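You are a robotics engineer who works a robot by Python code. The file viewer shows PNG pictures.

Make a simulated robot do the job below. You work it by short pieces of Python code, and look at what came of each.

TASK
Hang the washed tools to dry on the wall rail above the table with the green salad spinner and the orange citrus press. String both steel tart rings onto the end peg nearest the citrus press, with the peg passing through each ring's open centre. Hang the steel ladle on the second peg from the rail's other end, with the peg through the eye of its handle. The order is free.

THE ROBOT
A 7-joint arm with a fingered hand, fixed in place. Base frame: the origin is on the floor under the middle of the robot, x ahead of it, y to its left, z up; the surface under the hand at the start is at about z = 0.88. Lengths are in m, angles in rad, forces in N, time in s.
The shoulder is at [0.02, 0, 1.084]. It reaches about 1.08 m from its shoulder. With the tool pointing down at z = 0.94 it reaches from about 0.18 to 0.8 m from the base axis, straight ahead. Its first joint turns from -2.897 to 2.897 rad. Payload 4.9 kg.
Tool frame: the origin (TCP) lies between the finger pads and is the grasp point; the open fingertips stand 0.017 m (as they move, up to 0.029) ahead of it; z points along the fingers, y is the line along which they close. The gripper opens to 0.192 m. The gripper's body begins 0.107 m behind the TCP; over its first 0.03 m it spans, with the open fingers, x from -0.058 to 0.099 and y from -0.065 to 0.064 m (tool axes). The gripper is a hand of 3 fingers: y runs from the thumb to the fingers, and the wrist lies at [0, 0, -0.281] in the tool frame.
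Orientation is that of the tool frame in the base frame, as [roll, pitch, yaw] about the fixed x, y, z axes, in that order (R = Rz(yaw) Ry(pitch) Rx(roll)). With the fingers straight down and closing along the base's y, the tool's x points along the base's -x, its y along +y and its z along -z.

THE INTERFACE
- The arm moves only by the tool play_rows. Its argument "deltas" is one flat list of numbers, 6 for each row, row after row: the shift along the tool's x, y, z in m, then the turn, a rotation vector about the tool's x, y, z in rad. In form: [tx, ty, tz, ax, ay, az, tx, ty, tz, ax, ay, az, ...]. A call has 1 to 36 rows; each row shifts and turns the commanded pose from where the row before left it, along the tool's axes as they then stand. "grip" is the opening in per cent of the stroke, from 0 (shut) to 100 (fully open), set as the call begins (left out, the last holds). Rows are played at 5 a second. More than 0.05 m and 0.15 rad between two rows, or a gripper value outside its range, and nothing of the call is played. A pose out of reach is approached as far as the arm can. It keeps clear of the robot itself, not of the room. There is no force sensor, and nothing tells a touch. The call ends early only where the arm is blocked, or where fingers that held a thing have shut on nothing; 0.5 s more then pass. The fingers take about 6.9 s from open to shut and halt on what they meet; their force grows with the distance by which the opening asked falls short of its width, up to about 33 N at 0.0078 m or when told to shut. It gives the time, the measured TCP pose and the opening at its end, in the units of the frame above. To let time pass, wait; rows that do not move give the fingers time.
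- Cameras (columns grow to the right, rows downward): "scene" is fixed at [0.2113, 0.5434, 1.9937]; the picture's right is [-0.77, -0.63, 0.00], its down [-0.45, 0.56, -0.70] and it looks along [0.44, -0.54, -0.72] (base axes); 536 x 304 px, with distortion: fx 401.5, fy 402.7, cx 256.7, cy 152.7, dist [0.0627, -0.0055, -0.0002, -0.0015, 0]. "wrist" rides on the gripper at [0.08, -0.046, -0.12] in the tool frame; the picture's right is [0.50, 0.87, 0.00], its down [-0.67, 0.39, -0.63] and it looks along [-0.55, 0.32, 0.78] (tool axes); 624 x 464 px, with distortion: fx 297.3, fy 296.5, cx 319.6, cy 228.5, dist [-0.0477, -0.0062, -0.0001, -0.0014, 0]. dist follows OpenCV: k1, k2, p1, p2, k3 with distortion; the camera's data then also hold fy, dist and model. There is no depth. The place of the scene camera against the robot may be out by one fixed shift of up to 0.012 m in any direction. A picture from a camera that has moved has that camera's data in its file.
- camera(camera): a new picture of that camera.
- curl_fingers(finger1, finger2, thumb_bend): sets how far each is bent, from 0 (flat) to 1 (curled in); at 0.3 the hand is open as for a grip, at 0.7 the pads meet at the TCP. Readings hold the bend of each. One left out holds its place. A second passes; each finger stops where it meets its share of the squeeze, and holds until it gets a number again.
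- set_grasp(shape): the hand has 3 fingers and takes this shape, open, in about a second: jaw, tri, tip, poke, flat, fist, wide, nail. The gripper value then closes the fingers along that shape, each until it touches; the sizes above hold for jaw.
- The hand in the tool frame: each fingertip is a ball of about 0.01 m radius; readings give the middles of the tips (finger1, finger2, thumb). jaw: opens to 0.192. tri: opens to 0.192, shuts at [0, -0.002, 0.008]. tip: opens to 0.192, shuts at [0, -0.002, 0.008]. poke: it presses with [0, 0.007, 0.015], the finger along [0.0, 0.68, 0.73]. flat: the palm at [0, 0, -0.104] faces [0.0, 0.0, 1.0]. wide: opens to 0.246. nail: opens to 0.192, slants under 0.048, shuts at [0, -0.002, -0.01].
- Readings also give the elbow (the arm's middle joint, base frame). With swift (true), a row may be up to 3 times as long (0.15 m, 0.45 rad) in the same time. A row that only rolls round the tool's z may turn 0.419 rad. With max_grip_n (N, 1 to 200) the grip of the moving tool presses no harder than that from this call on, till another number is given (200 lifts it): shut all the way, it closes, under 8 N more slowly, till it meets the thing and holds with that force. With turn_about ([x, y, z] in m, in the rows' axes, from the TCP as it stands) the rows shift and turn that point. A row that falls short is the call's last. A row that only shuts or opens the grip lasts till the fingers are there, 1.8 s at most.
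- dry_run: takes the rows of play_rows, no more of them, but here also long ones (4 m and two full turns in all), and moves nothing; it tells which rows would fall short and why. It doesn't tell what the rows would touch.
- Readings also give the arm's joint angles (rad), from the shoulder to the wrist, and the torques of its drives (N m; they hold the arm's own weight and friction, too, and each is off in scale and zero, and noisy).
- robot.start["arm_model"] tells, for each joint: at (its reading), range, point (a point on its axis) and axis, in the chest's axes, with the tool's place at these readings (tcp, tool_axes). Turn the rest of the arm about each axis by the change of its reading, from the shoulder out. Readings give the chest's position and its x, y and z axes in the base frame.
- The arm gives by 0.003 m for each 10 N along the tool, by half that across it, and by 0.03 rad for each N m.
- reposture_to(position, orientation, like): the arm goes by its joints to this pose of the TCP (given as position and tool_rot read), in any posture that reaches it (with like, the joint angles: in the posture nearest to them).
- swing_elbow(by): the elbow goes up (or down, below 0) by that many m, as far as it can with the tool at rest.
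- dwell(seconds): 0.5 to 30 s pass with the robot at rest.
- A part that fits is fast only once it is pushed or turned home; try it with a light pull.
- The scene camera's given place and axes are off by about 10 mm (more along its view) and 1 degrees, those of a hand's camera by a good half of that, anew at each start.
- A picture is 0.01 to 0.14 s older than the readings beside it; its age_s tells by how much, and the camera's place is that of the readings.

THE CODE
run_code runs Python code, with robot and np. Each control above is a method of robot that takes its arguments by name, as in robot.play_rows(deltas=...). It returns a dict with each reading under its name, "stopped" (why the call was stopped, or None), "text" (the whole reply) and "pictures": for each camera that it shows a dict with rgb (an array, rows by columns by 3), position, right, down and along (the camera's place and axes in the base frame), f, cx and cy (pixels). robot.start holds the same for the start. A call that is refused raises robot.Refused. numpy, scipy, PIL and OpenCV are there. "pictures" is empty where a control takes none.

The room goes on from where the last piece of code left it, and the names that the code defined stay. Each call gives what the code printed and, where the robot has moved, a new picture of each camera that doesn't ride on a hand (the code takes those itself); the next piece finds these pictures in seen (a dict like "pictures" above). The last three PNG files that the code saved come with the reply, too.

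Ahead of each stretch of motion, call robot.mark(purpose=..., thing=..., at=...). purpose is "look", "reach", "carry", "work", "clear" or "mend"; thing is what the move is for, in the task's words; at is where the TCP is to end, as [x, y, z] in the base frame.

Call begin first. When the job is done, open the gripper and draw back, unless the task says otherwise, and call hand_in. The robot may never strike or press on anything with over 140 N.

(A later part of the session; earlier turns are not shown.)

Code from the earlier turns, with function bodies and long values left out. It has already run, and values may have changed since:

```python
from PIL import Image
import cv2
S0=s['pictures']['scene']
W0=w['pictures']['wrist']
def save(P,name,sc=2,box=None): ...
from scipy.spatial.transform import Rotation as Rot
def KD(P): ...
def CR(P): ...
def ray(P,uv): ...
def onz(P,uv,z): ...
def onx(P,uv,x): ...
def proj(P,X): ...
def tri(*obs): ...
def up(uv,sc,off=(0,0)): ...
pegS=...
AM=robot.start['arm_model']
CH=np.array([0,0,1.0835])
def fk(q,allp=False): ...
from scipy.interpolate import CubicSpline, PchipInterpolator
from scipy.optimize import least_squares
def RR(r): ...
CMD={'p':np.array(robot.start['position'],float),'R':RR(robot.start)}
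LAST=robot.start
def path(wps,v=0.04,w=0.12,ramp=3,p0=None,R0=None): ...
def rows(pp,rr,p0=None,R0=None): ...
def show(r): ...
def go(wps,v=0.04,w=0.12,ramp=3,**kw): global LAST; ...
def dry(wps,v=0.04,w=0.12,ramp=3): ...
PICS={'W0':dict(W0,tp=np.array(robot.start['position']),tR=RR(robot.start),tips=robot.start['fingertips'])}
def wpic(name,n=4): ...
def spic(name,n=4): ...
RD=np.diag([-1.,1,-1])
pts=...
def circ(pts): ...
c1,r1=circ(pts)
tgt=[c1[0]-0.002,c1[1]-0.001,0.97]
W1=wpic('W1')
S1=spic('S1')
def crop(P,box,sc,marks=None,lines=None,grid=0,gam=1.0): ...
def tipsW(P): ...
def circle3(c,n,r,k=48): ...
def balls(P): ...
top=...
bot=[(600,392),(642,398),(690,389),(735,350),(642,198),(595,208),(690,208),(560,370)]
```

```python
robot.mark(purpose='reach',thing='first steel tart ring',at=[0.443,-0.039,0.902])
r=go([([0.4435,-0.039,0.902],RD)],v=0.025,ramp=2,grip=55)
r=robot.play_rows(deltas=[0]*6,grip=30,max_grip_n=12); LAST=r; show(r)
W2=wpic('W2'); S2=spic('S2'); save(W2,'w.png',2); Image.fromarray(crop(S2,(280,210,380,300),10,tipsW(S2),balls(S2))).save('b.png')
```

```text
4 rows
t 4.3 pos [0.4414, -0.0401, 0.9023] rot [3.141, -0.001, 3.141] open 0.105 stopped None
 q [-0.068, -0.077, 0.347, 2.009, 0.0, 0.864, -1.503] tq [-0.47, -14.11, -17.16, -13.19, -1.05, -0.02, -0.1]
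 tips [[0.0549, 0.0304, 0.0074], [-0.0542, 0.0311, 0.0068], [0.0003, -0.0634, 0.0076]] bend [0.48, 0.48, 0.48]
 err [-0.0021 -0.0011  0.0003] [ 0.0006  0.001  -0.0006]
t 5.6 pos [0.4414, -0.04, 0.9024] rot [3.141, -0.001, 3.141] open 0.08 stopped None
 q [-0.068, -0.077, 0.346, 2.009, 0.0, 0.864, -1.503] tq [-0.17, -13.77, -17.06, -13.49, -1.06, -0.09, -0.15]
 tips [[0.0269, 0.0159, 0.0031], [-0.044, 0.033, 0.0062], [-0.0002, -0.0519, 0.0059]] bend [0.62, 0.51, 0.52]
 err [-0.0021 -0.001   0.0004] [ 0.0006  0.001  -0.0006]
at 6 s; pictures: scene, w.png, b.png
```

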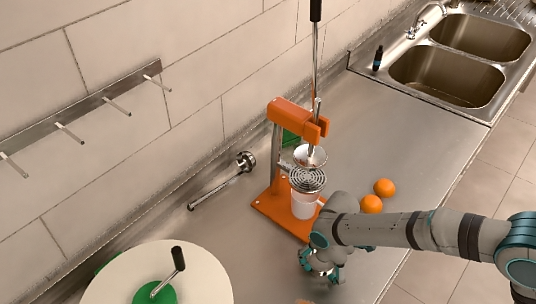

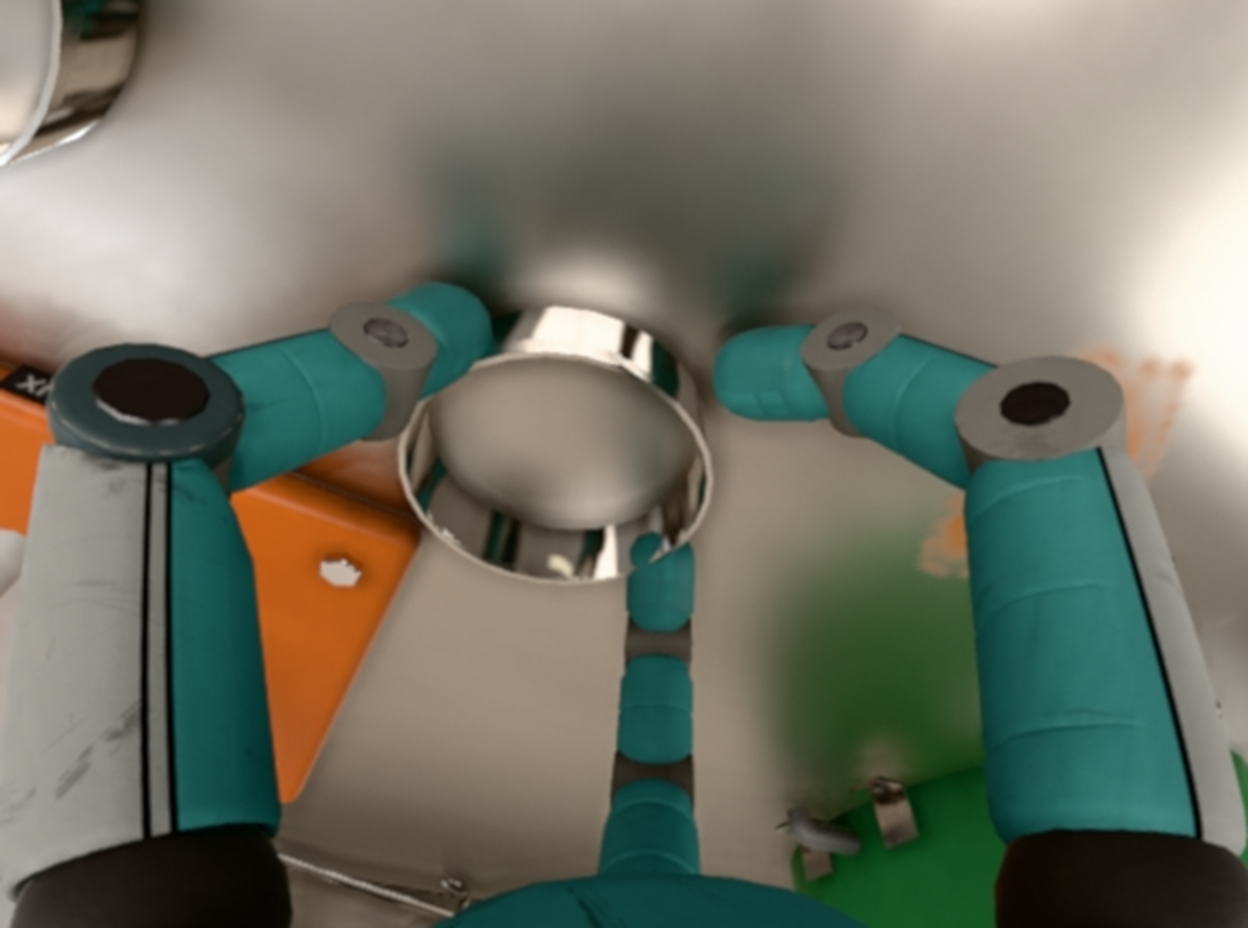

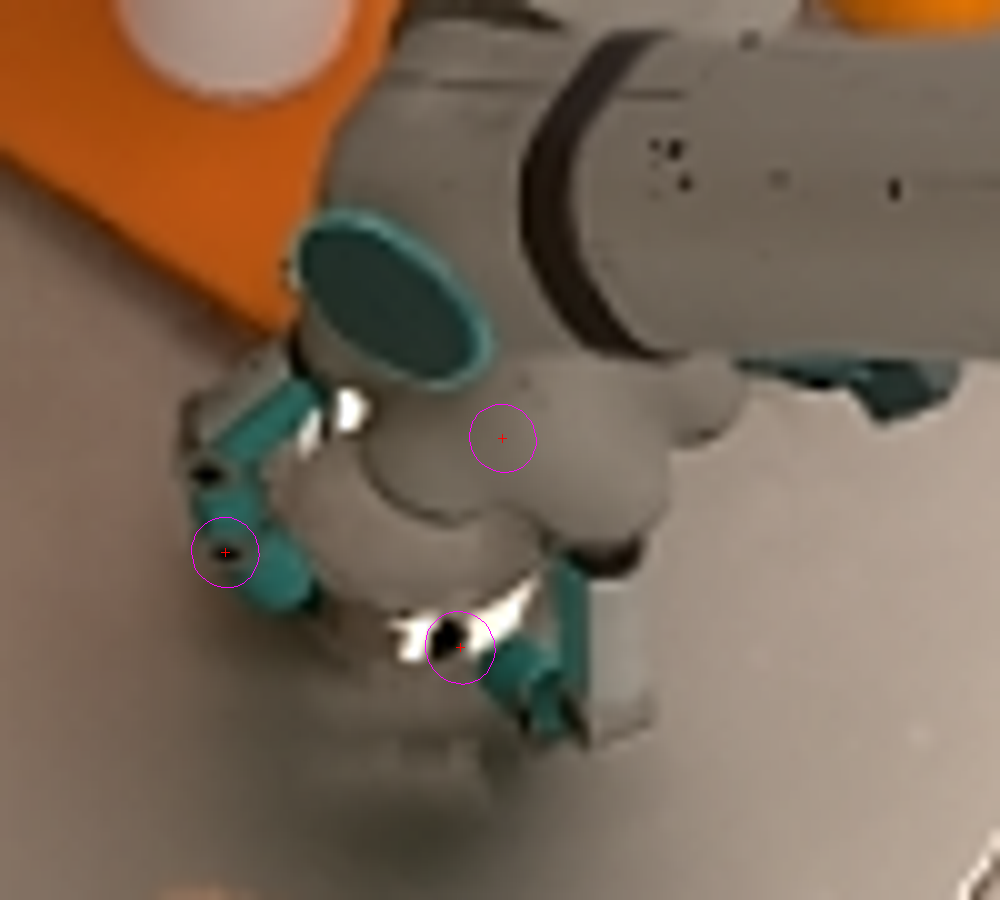

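```python
def fitcircle(P,uvs,r,c0,n0):
    uvs=np.array(uvs,float); n0=np.array(n0,float); a=np.cross(n0,[0.3,0.5,0.81]);a/=np.linalg.norm(a);b=np.cross(n0,a)
    def res(x):
        pr=proj(P,circle3(x[:3],n0+x[3]*a+x[4]*b,r,3000)); return np.linalg.norm(pr[None]-uvs[:,None],axis=2).min(1)
    def res2(x):
        n=n0+x[3]*a+x[4]*b; n/=np.linalg.norm(n); out=[]
        for uv in uvs:
            o,d=ray(P,uv); X=o+d*((x[:3]-o)@n)/(d@n); out.append((np.linalg.norm(X-x[:3])-r)*1000)
        return out
    s=least_squares(res2,np.r_[c0,0,0]); n=n0+s.x[3]*a+s.x[4]*b
    return s.x[:3],n/np.linalg.norm(n),np.round(s.fun,2)
top2=[(402,460),(412,500),(450,545),(500,570),(560,582),(610,578),(690,530),(710,475),(690,420),(640,378),(590,360),(540,354),(490,362),(430,398)]
print(fitcircle(W1,[up(a,2) for a in top],0.0405,[0.44,-0.04,0.9],[0,0,1]))
c,n,e=fitcircle(W2,[up(a,2) for a in top2],0.0405,[0.45,-0.05,0.9],[0,0,1]); print(c,n,e)
ct=W2['tR'].T@(c-W2['tp']); print(ct,[np.linalg.norm(np.array(t)[:2]-ct[:2]) for t in W2['tips']])
print(LAST['text'])
Image.fromarray(crop(W2,(160,120,440,330),5,tipsW(W2),balls(W2))).save('a.png')
```

```text
(array([ 0.4432, -0.0389,  0.9068]), array([0.016 , 0.0259, 0.9995]), array([-0.32,  0.23, -0.25,  0.14,  0.13, -0.27,  0.03,  0.36, -0.2 , -0.37,  0.24,  0.25]))
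[ 0.4656 -0.0515  0.9041] [0.004  0.021  0.9998] [ 0.12  0.05  0.15 -0.37  0.05  0.26 -0.24  0.1   0.03 -0.01 -0.11  0.15  0.05 -0.24]
[-0.0242 -0.0115 -0.0018] [np.float64(0.057935601428425326), np.float64(0.04867403738910838), np.float64(0.04701777801570679)]
time: 5.6
position: [0.4414, -0.04, 0.9024]
tool_rot: [3.141, -0.001, 3.141]
opening: 0.08
shape: jaw
bend: [0.62, 0.51, 0.52]
fingertips: [[0.0269, 0.0159, 0.0031], [-0.044, 0.033, 0.0062], [-0.0002, -0.0519, 0.0059]]
joint angles: [-0.068, -0.077, 0.346, 2.009, 0.0, 0.864, -1.503]
joint torques: [-0.17, -13.77, -17.06, -13.49, -1.06, -0.09, -0.15]
elbow: [0.0915, 0.0054, 1.4301]
joints allow a turn about the tool's z of: [4.363, -1.396]
chest position: [-0.0009, 0.0005, 1.0829]
chest axes: [[1.0, 0.0, 0.0], [0.0, 1.0, 0.0], [0.0, 0.0, 1.0]]
at 6 s; pictures: a.png
```

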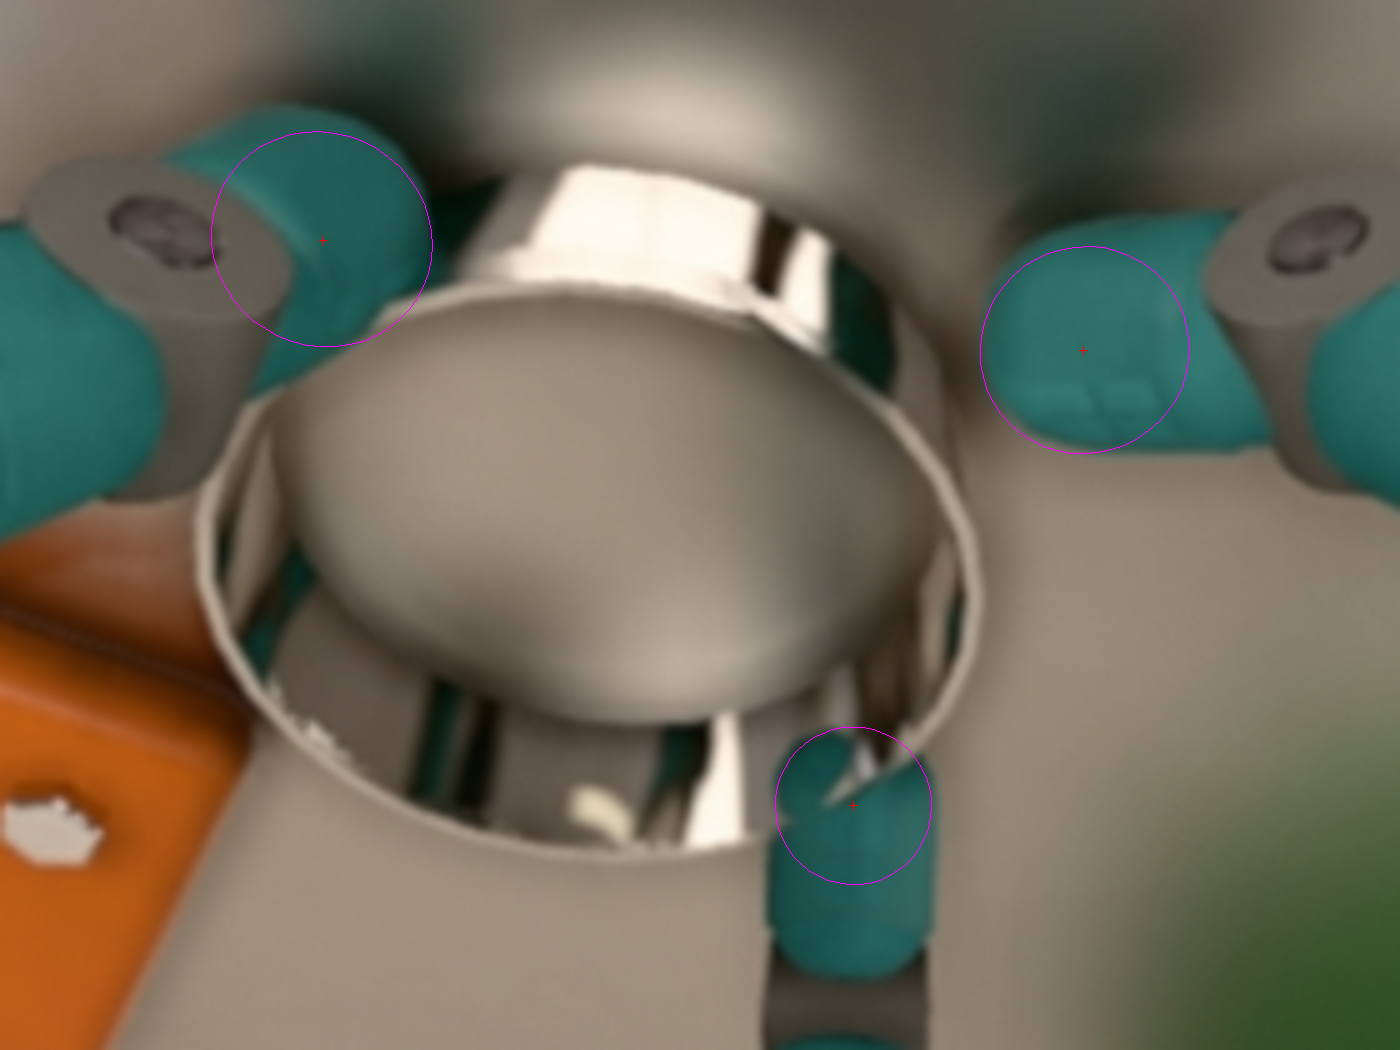

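```python
def Rp(deg,yaw=0,roll=0):  # deg: lean of the tool's z from straight down toward +X
    return Rot.from_euler('z',yaw,degrees=True).as_matrix()@Rot.from_euler('y',-deg,degrees=True).as_matrix()@RD@Rot.from_euler('z',roll,degrees=True).as_matrix()
robot.mark(purpose='carry',thing='first steel tart ring',at=[0.95,0.06,1.33])
r=go([([0.4435,-0.039,0.96],RD)],v=0.02,ramp=2)
W3=wpic('W3'); save(W3,'w.png',2)
dry([([0.50,0.02,1.10],Rp(20)),([0.68,0.06,1.27],Rp(55)),([0.82,0.06,1.34],Rp(80)),([0.96,0.06,1.34],Rp(80))])
```

```text
4 rows
t 6.9 pos [0.4421, -0.04, 0.961] rot [3.141, -0.001, 3.141] open 0.0801 stopped None
 q [-0.068, -0.138, 0.288, 1.988, 0.0, 1.004, -1.503] tq [0.26, -12.85, -17.29, -14.74, -1.11, -0.06, -0.2]
 tips [[0.0257, 0.0156, 0.0032], [-0.0457, 0.0327, 0.0077], [0.0001, -0.0518, 0.0081]] bend [0.63, 0.51, 0.52]
 err [-0.0014 -0.001   0.001 ] [ 0.0006  0.001  -0.0006]
21 every row is in reach
fingertips at the last pose, as now bent (base frame): [[0.957, 0.074, 1.316], [0.974, 0.091, 1.386], [0.966, 0.007, 1.34]]
at 7 s; pictures: scene, w.png
```

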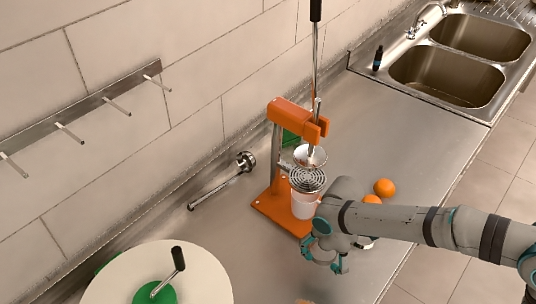

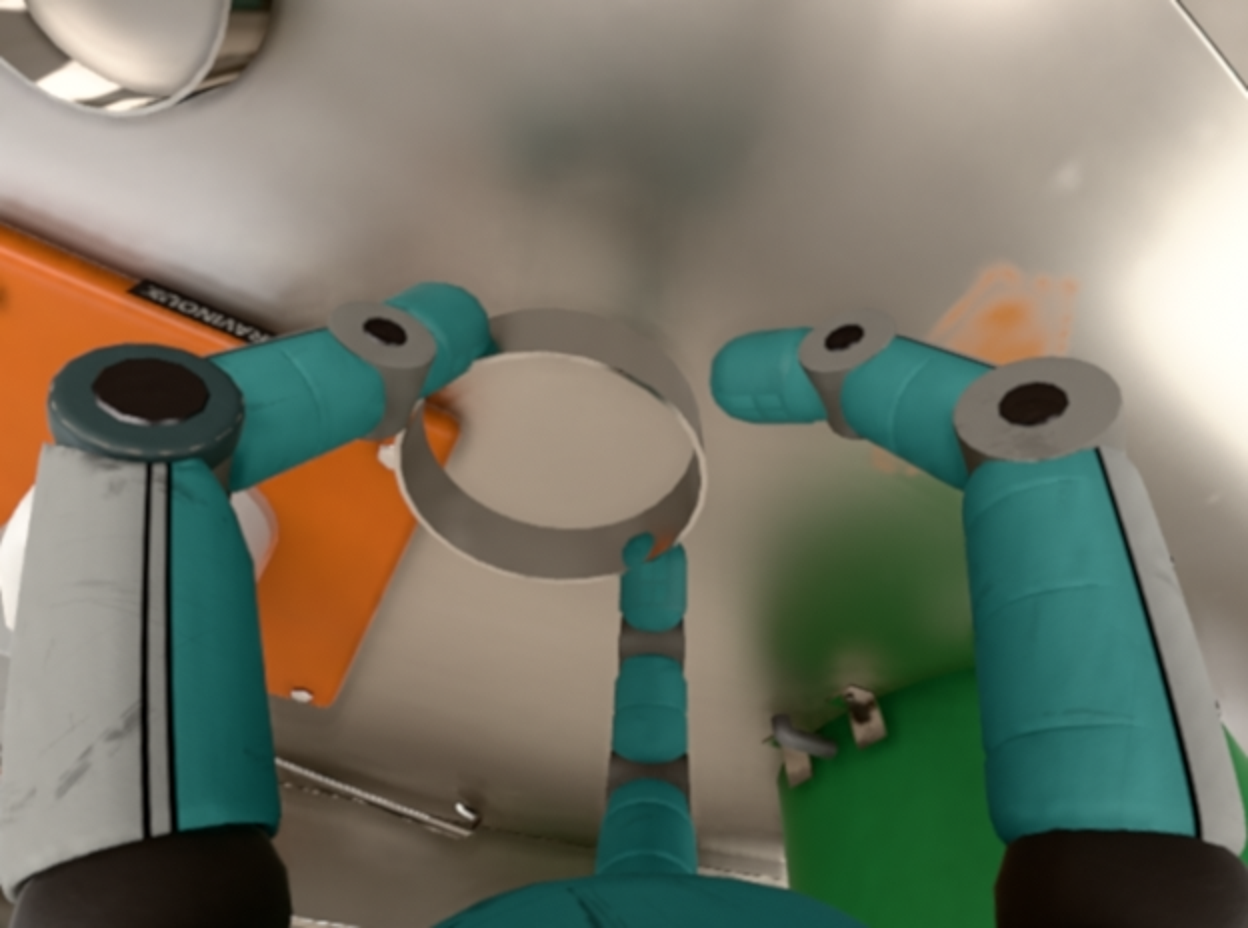

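```python
r=go([([0.50,0.015,1.08],Rp(17)),([0.68,0.06,1.24],Rp(50))],v=0.035,w=0.1)
W4=wpic('W4'); S4=spic('S4'); save(W4,'w.png',2); save(S4,'s.png',3)
```

```text
14 rows
t 10.3 pos [0.6784, 0.0606, 1.2416] rot [-3.139, 0.872, -3.141] open 0.0802 stopped None
 q [-0.276, -0.166, 0.204, 1.733, -0.412, 0.555, -1.037] tq [-0.54, -14.31, -18.01, -16.89, -1.59, -1.43, -0.19]
 tips [[0.0257, 0.0156, 0.0032], [-0.046, 0.0304, 0.0088], [0.0001, -0.0518, 0.0081]] bend [0.63, 0.51, 0.52]
 err [-0.0016  0.0006  0.0016] [-0.0017  0.0007 -0.0014]
at 10 s; pictures: scene, w.png, s.png
```

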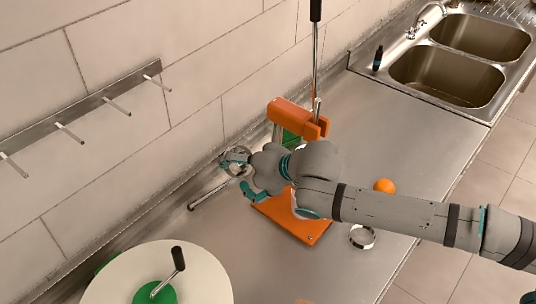

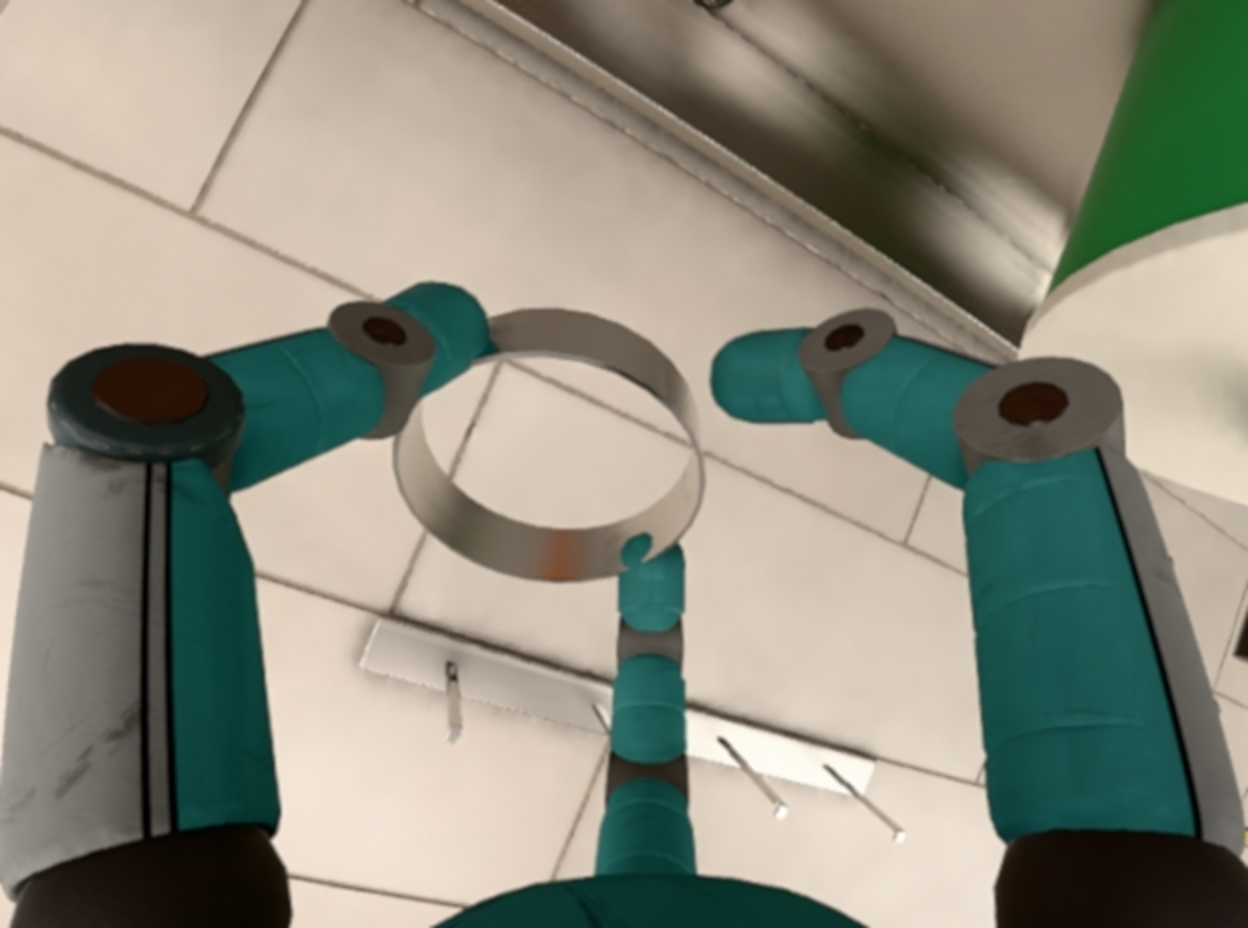

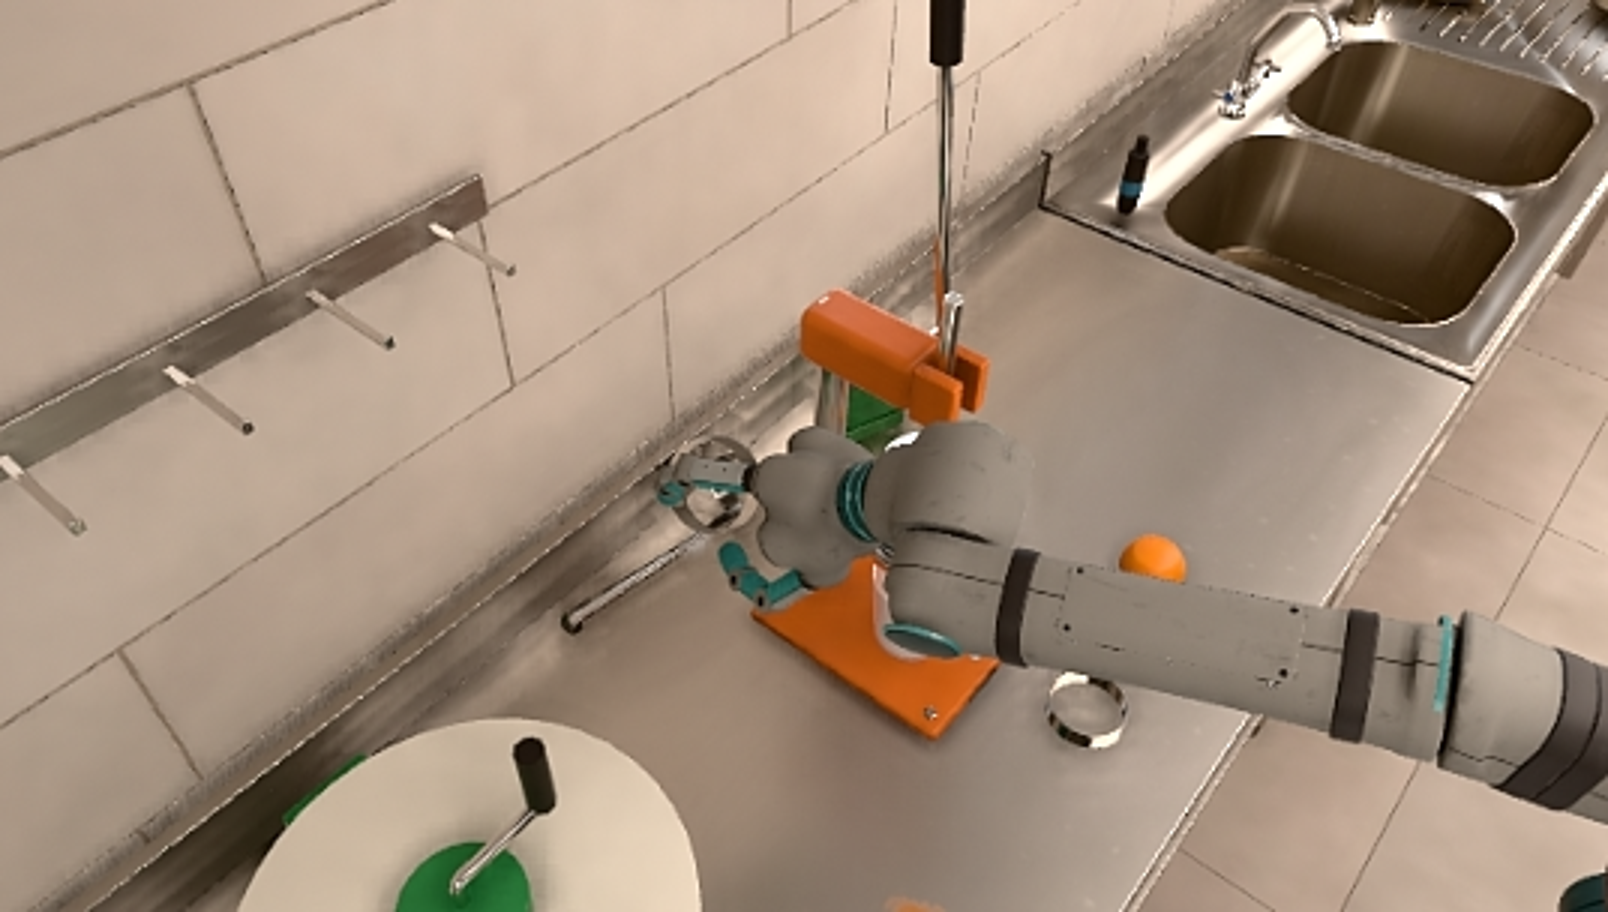

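```python
Image.fromarray(crop(W4,(170,290,330,390),9)).save('a.png')
Image.fromarray(crop(W4,(340,335,500,435),9)).save('b.png')
pegW=[((451,666),(455,736)),None,((722,740),(781,811)),((827,767),(899,835))]
for a,b in zip(pegS,pegW):
    if b: print(tri((S0,np.array(a[0])-[5,3]),(W4,up(b[0],2))),tri((S0,np.array(a[1])-[5,3]),(W4,up(b[1],2))))
```

```text
(array([0.9638, 0.0839, 1.4147]), [0.0045, 0.0045]) (array([0.8679, 0.085 , 1.4169]), [0.0044, 0.0044])
(array([0.966 , 0.3164, 1.4136]), [0.0058, 0.0058]) (array([0.87  , 0.3156, 1.4152]), [0.0045, 0.0045])
(array([0.9654, 0.4312, 1.4121]), [0.0061, 0.0061]) (array([0.8719, 0.4318, 1.4148]), [0.005, 0.005])
at 10 s; pictures: a.png, b.png
```

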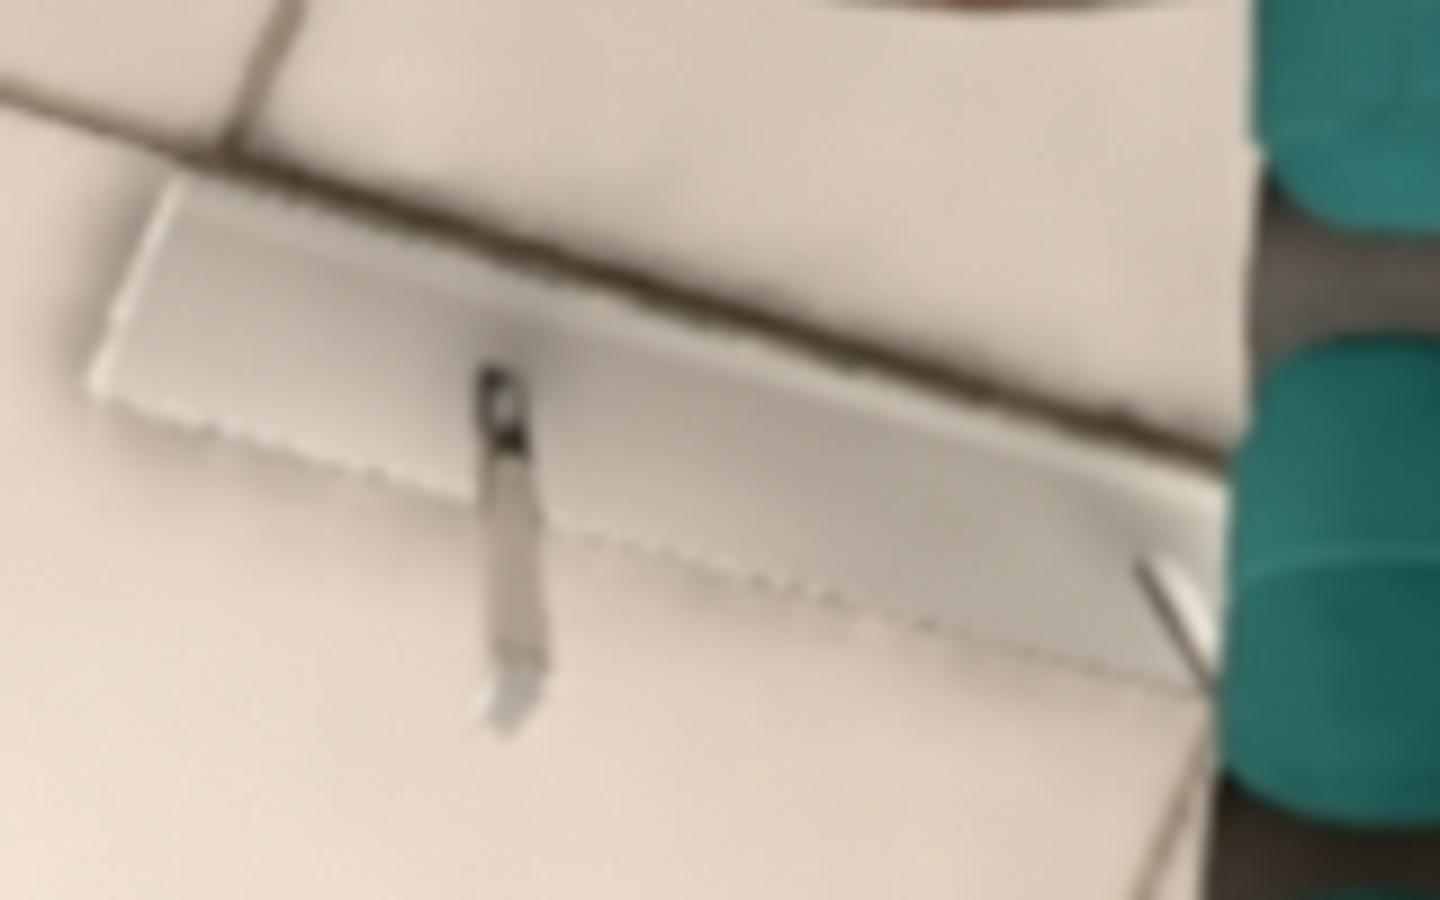

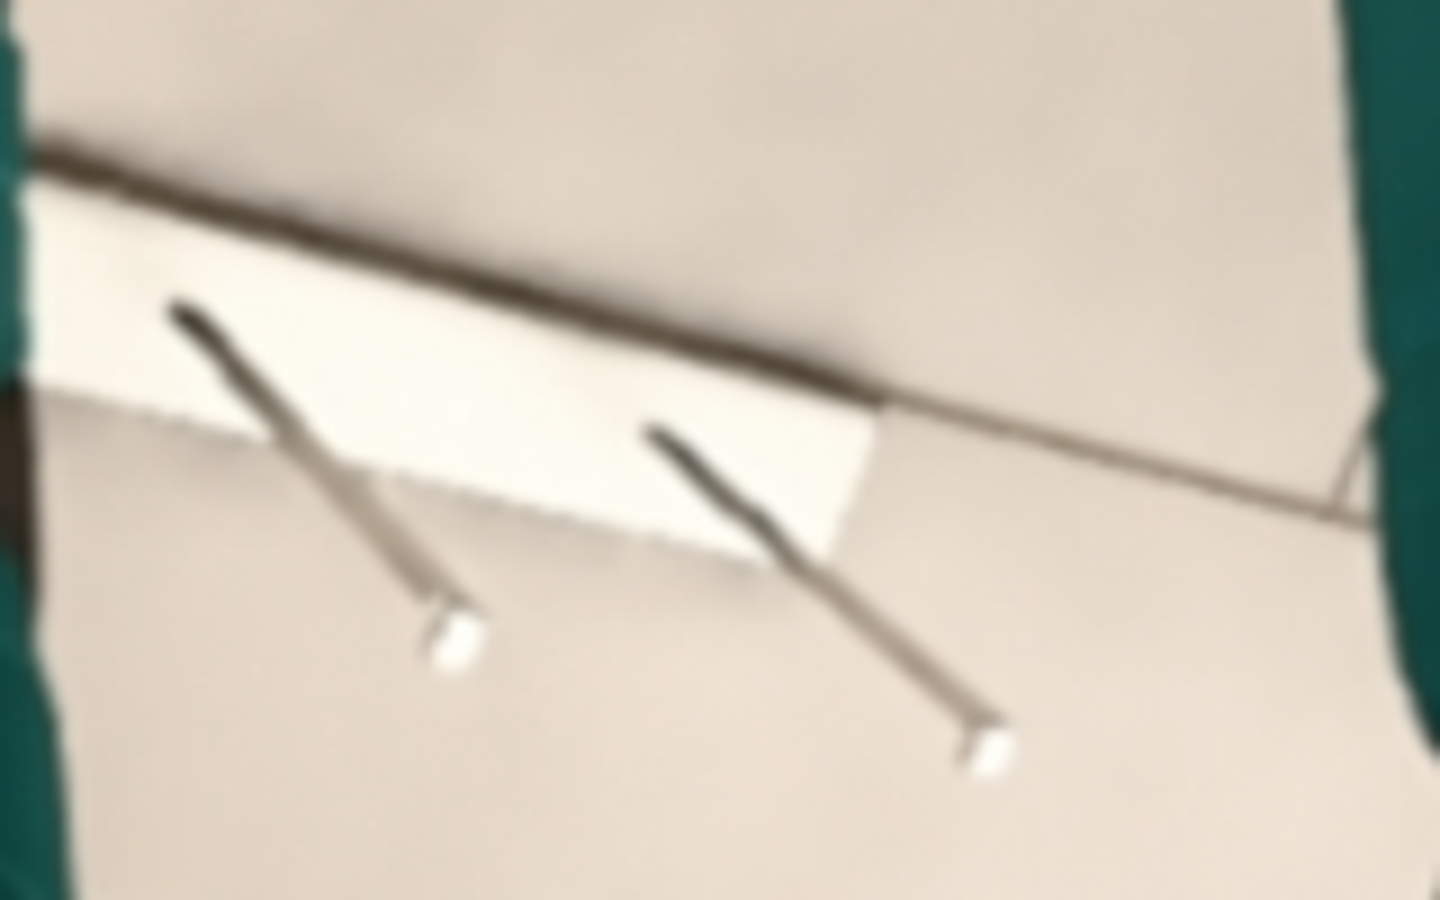

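```python
ct=np.array([-0.025,-0.012,0.009]); RH=Rp(82)
p=np.array([0.812,0.085,1.405])-RH@ct
robot.mark(purpose='carry',thing='first steel tart ring',at=[0.925,0.097,1.357])
r=go([(p,RH)],v=0.03,w=0.08)
W5=wpic('W5'); S5=spic('S5'); save(W5,'w.png',2); save(S5,'s.png',3)
```

```text
9 rows
t 12.6 pos [0.7972, 0.0974, 1.382] rot [3.139, 1.434, 3.138] open 0.0802 stopped None
 q [-0.176, -0.339, 0.941, 1.126, -1.682, 0.176, 0.138] tq [0.19, -17.82, -24.24, -18.25, -0.41, 0.08, -0.16]
 tips [[0.0257, 0.0156, 0.0032], [-0.0474, 0.031, 0.008], [0.0001, -0.0518, 0.0081]] bend [0.63, 0.51, 0.52]
 err [-0.0024  0.0004  0.0005] [ 0.0004 -0.0028 -0.001 ]
at 13 s; pictures: scene, w.png, s.png
```

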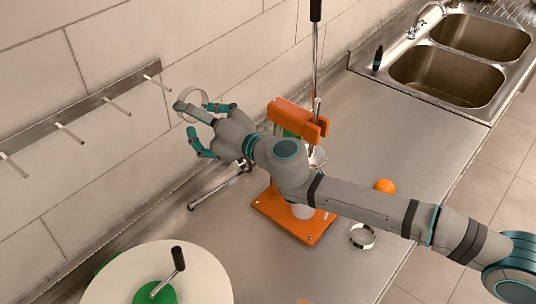

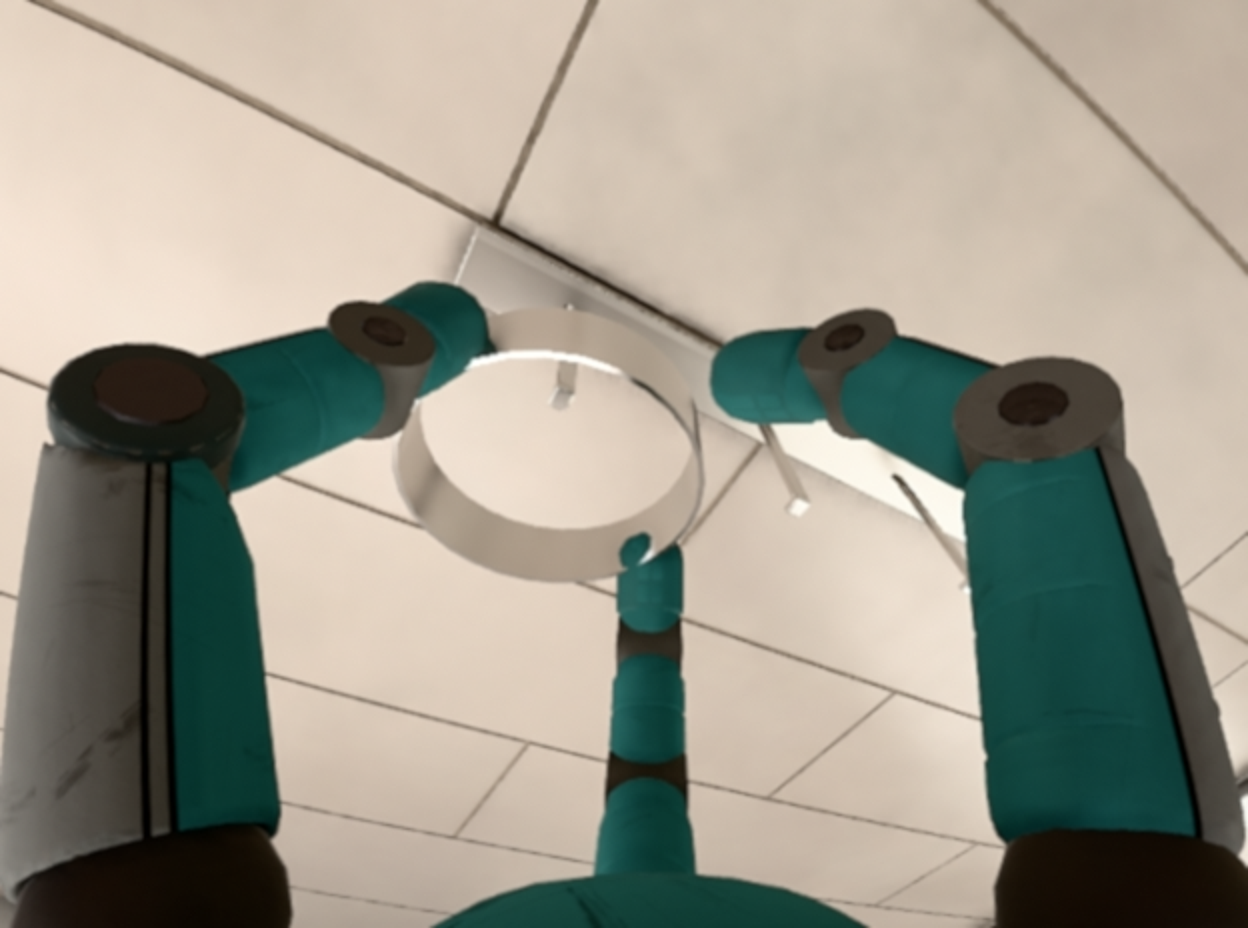

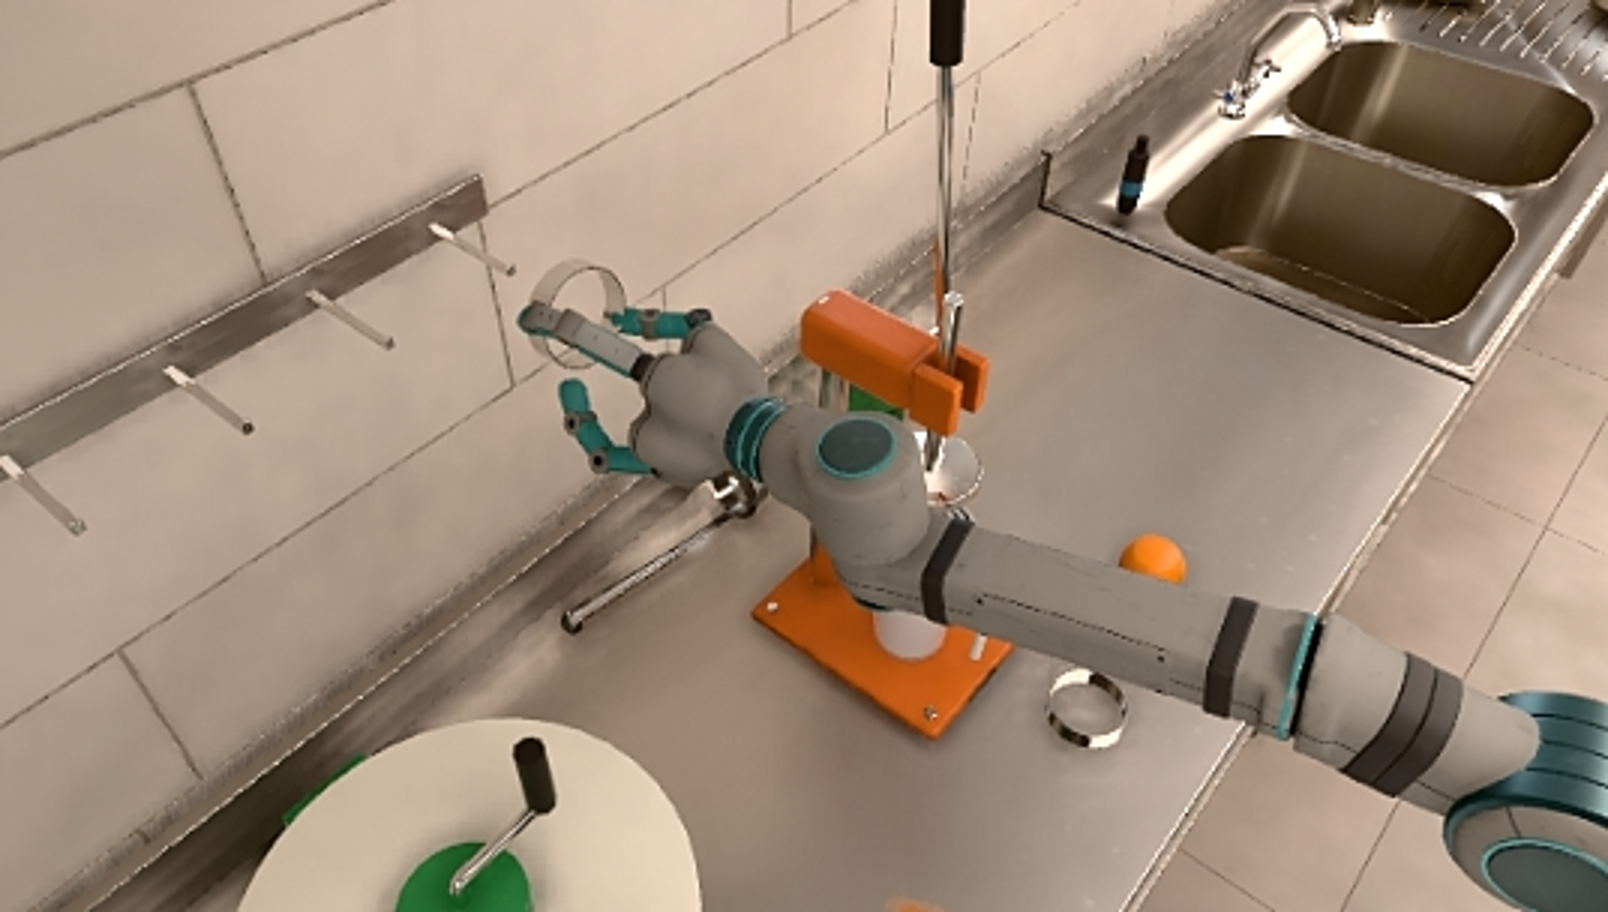

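```python
OBS={}
def ob(pt,pic,uv,sc=1,off=(0,0)): OBS[(pt,pic)]=np.array(up(uv,sc,off))
ob('A','S4',(931,713),3);ob('A','W0',(454,123),2);ob('A','W1',(407,446),2);ob('A','W2',(340,572),2)
ob('B','S5',(1005,626),3);ob('B','W0',(271,24),2); OBS[('B','S0')]=OBS.pop(('B','S5')); PICS['S0']=dict(S0,tp=PICS['W0']['tp'],tR=PICS['W0']['tR'],tips=PICS['W0']['tips'])
ob('C','S1',(772,607),3);ob('C','W0',(381,329),2);ob('C','W1',(311,685),2);ob('C','W3',(300,695),2)
ob('T2','S1',(665,287),3);ob('T2','W4',(195,213),2)
ob('T3','S1',(120,650),3);ob('T3','W4',(906,543),2);ob('T3','W0',(720,816),2)
ob('T2','W0',(356,737),2)
ob('T5','W4',(228,152),9,(170,290));ob('T5','W5',(496,222),2)
ob('Rb','W4',(183,172),9,(170,290));ob('Rb','W5',(479,227),2);ob('Rb','S1',(1140,183),7,(0,45))
ob('Rt','W4',(93,388),9,(170,290));ob('Rt','S1',(1122,94),7,(0,45))
ob('P1','W4',(512,700),9,(170,290));ob('P1','W5',(561,400),2);ob('P1','S1',(1191,316),7,(0,45))
ob('P2','W5',(796,507),2);ob('P2','S1',(908,486),7,(0,45))
ob('P3','W4',(455,638),9,(340,335));ob('P3','S1',(577,684),7,(0,45))
ob('P4','W4',(988,748),9,(340,335));ob('P4','S1',(181,914),7,(0,45))
ob('B1','W4',(498,385),9,(170,290));ob('B1','S1',(1012,216),7,(0,45))
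ob('B3','W4',(184,313),9,(340,335));ob('B3','W5',(898,479),2);ob('B3','S1',(394,549),7,(0,45))
def sheet(keys,name,h=12,sc=10,cols=6,X=None):
    tiles=[]
    for k in keys:
        uv=OBS[k];P=PICS[k[1]];c=np.round(uv).astype(int);box=(c[0]-h,c[1]-h,c[0]+h,c[1]+h)
        im=crop(P,box,sc); f=lambda uv:(int(round((uv[0]-box[0]+.5)*sc-.5)),int(round((uv[1]-box[1]+.5)*sc-.5)))
        cv2.drawMarker(im,f(uv),(255,0,0),cv2.MARKER_CROSS,11,1)
        cv2.putText(im,' '.join(k),(3,14),0,0.5,(0,0,255),1); tiles.append(im)
    while len(tiles)%cols: tiles.append(np.zeros_like(tiles[0]))
    Image.fromarray(np.vstack([np.hstack(tiles[i:i+cols]) for i in range(0,len(tiles),cols)])).save(name)
ks=sorted(OBS); sheet(ks[:18],'a.png'); sheet(ks[18:],'b.png')
```

```text
at 13 s; pictures: a.png, b.png
```

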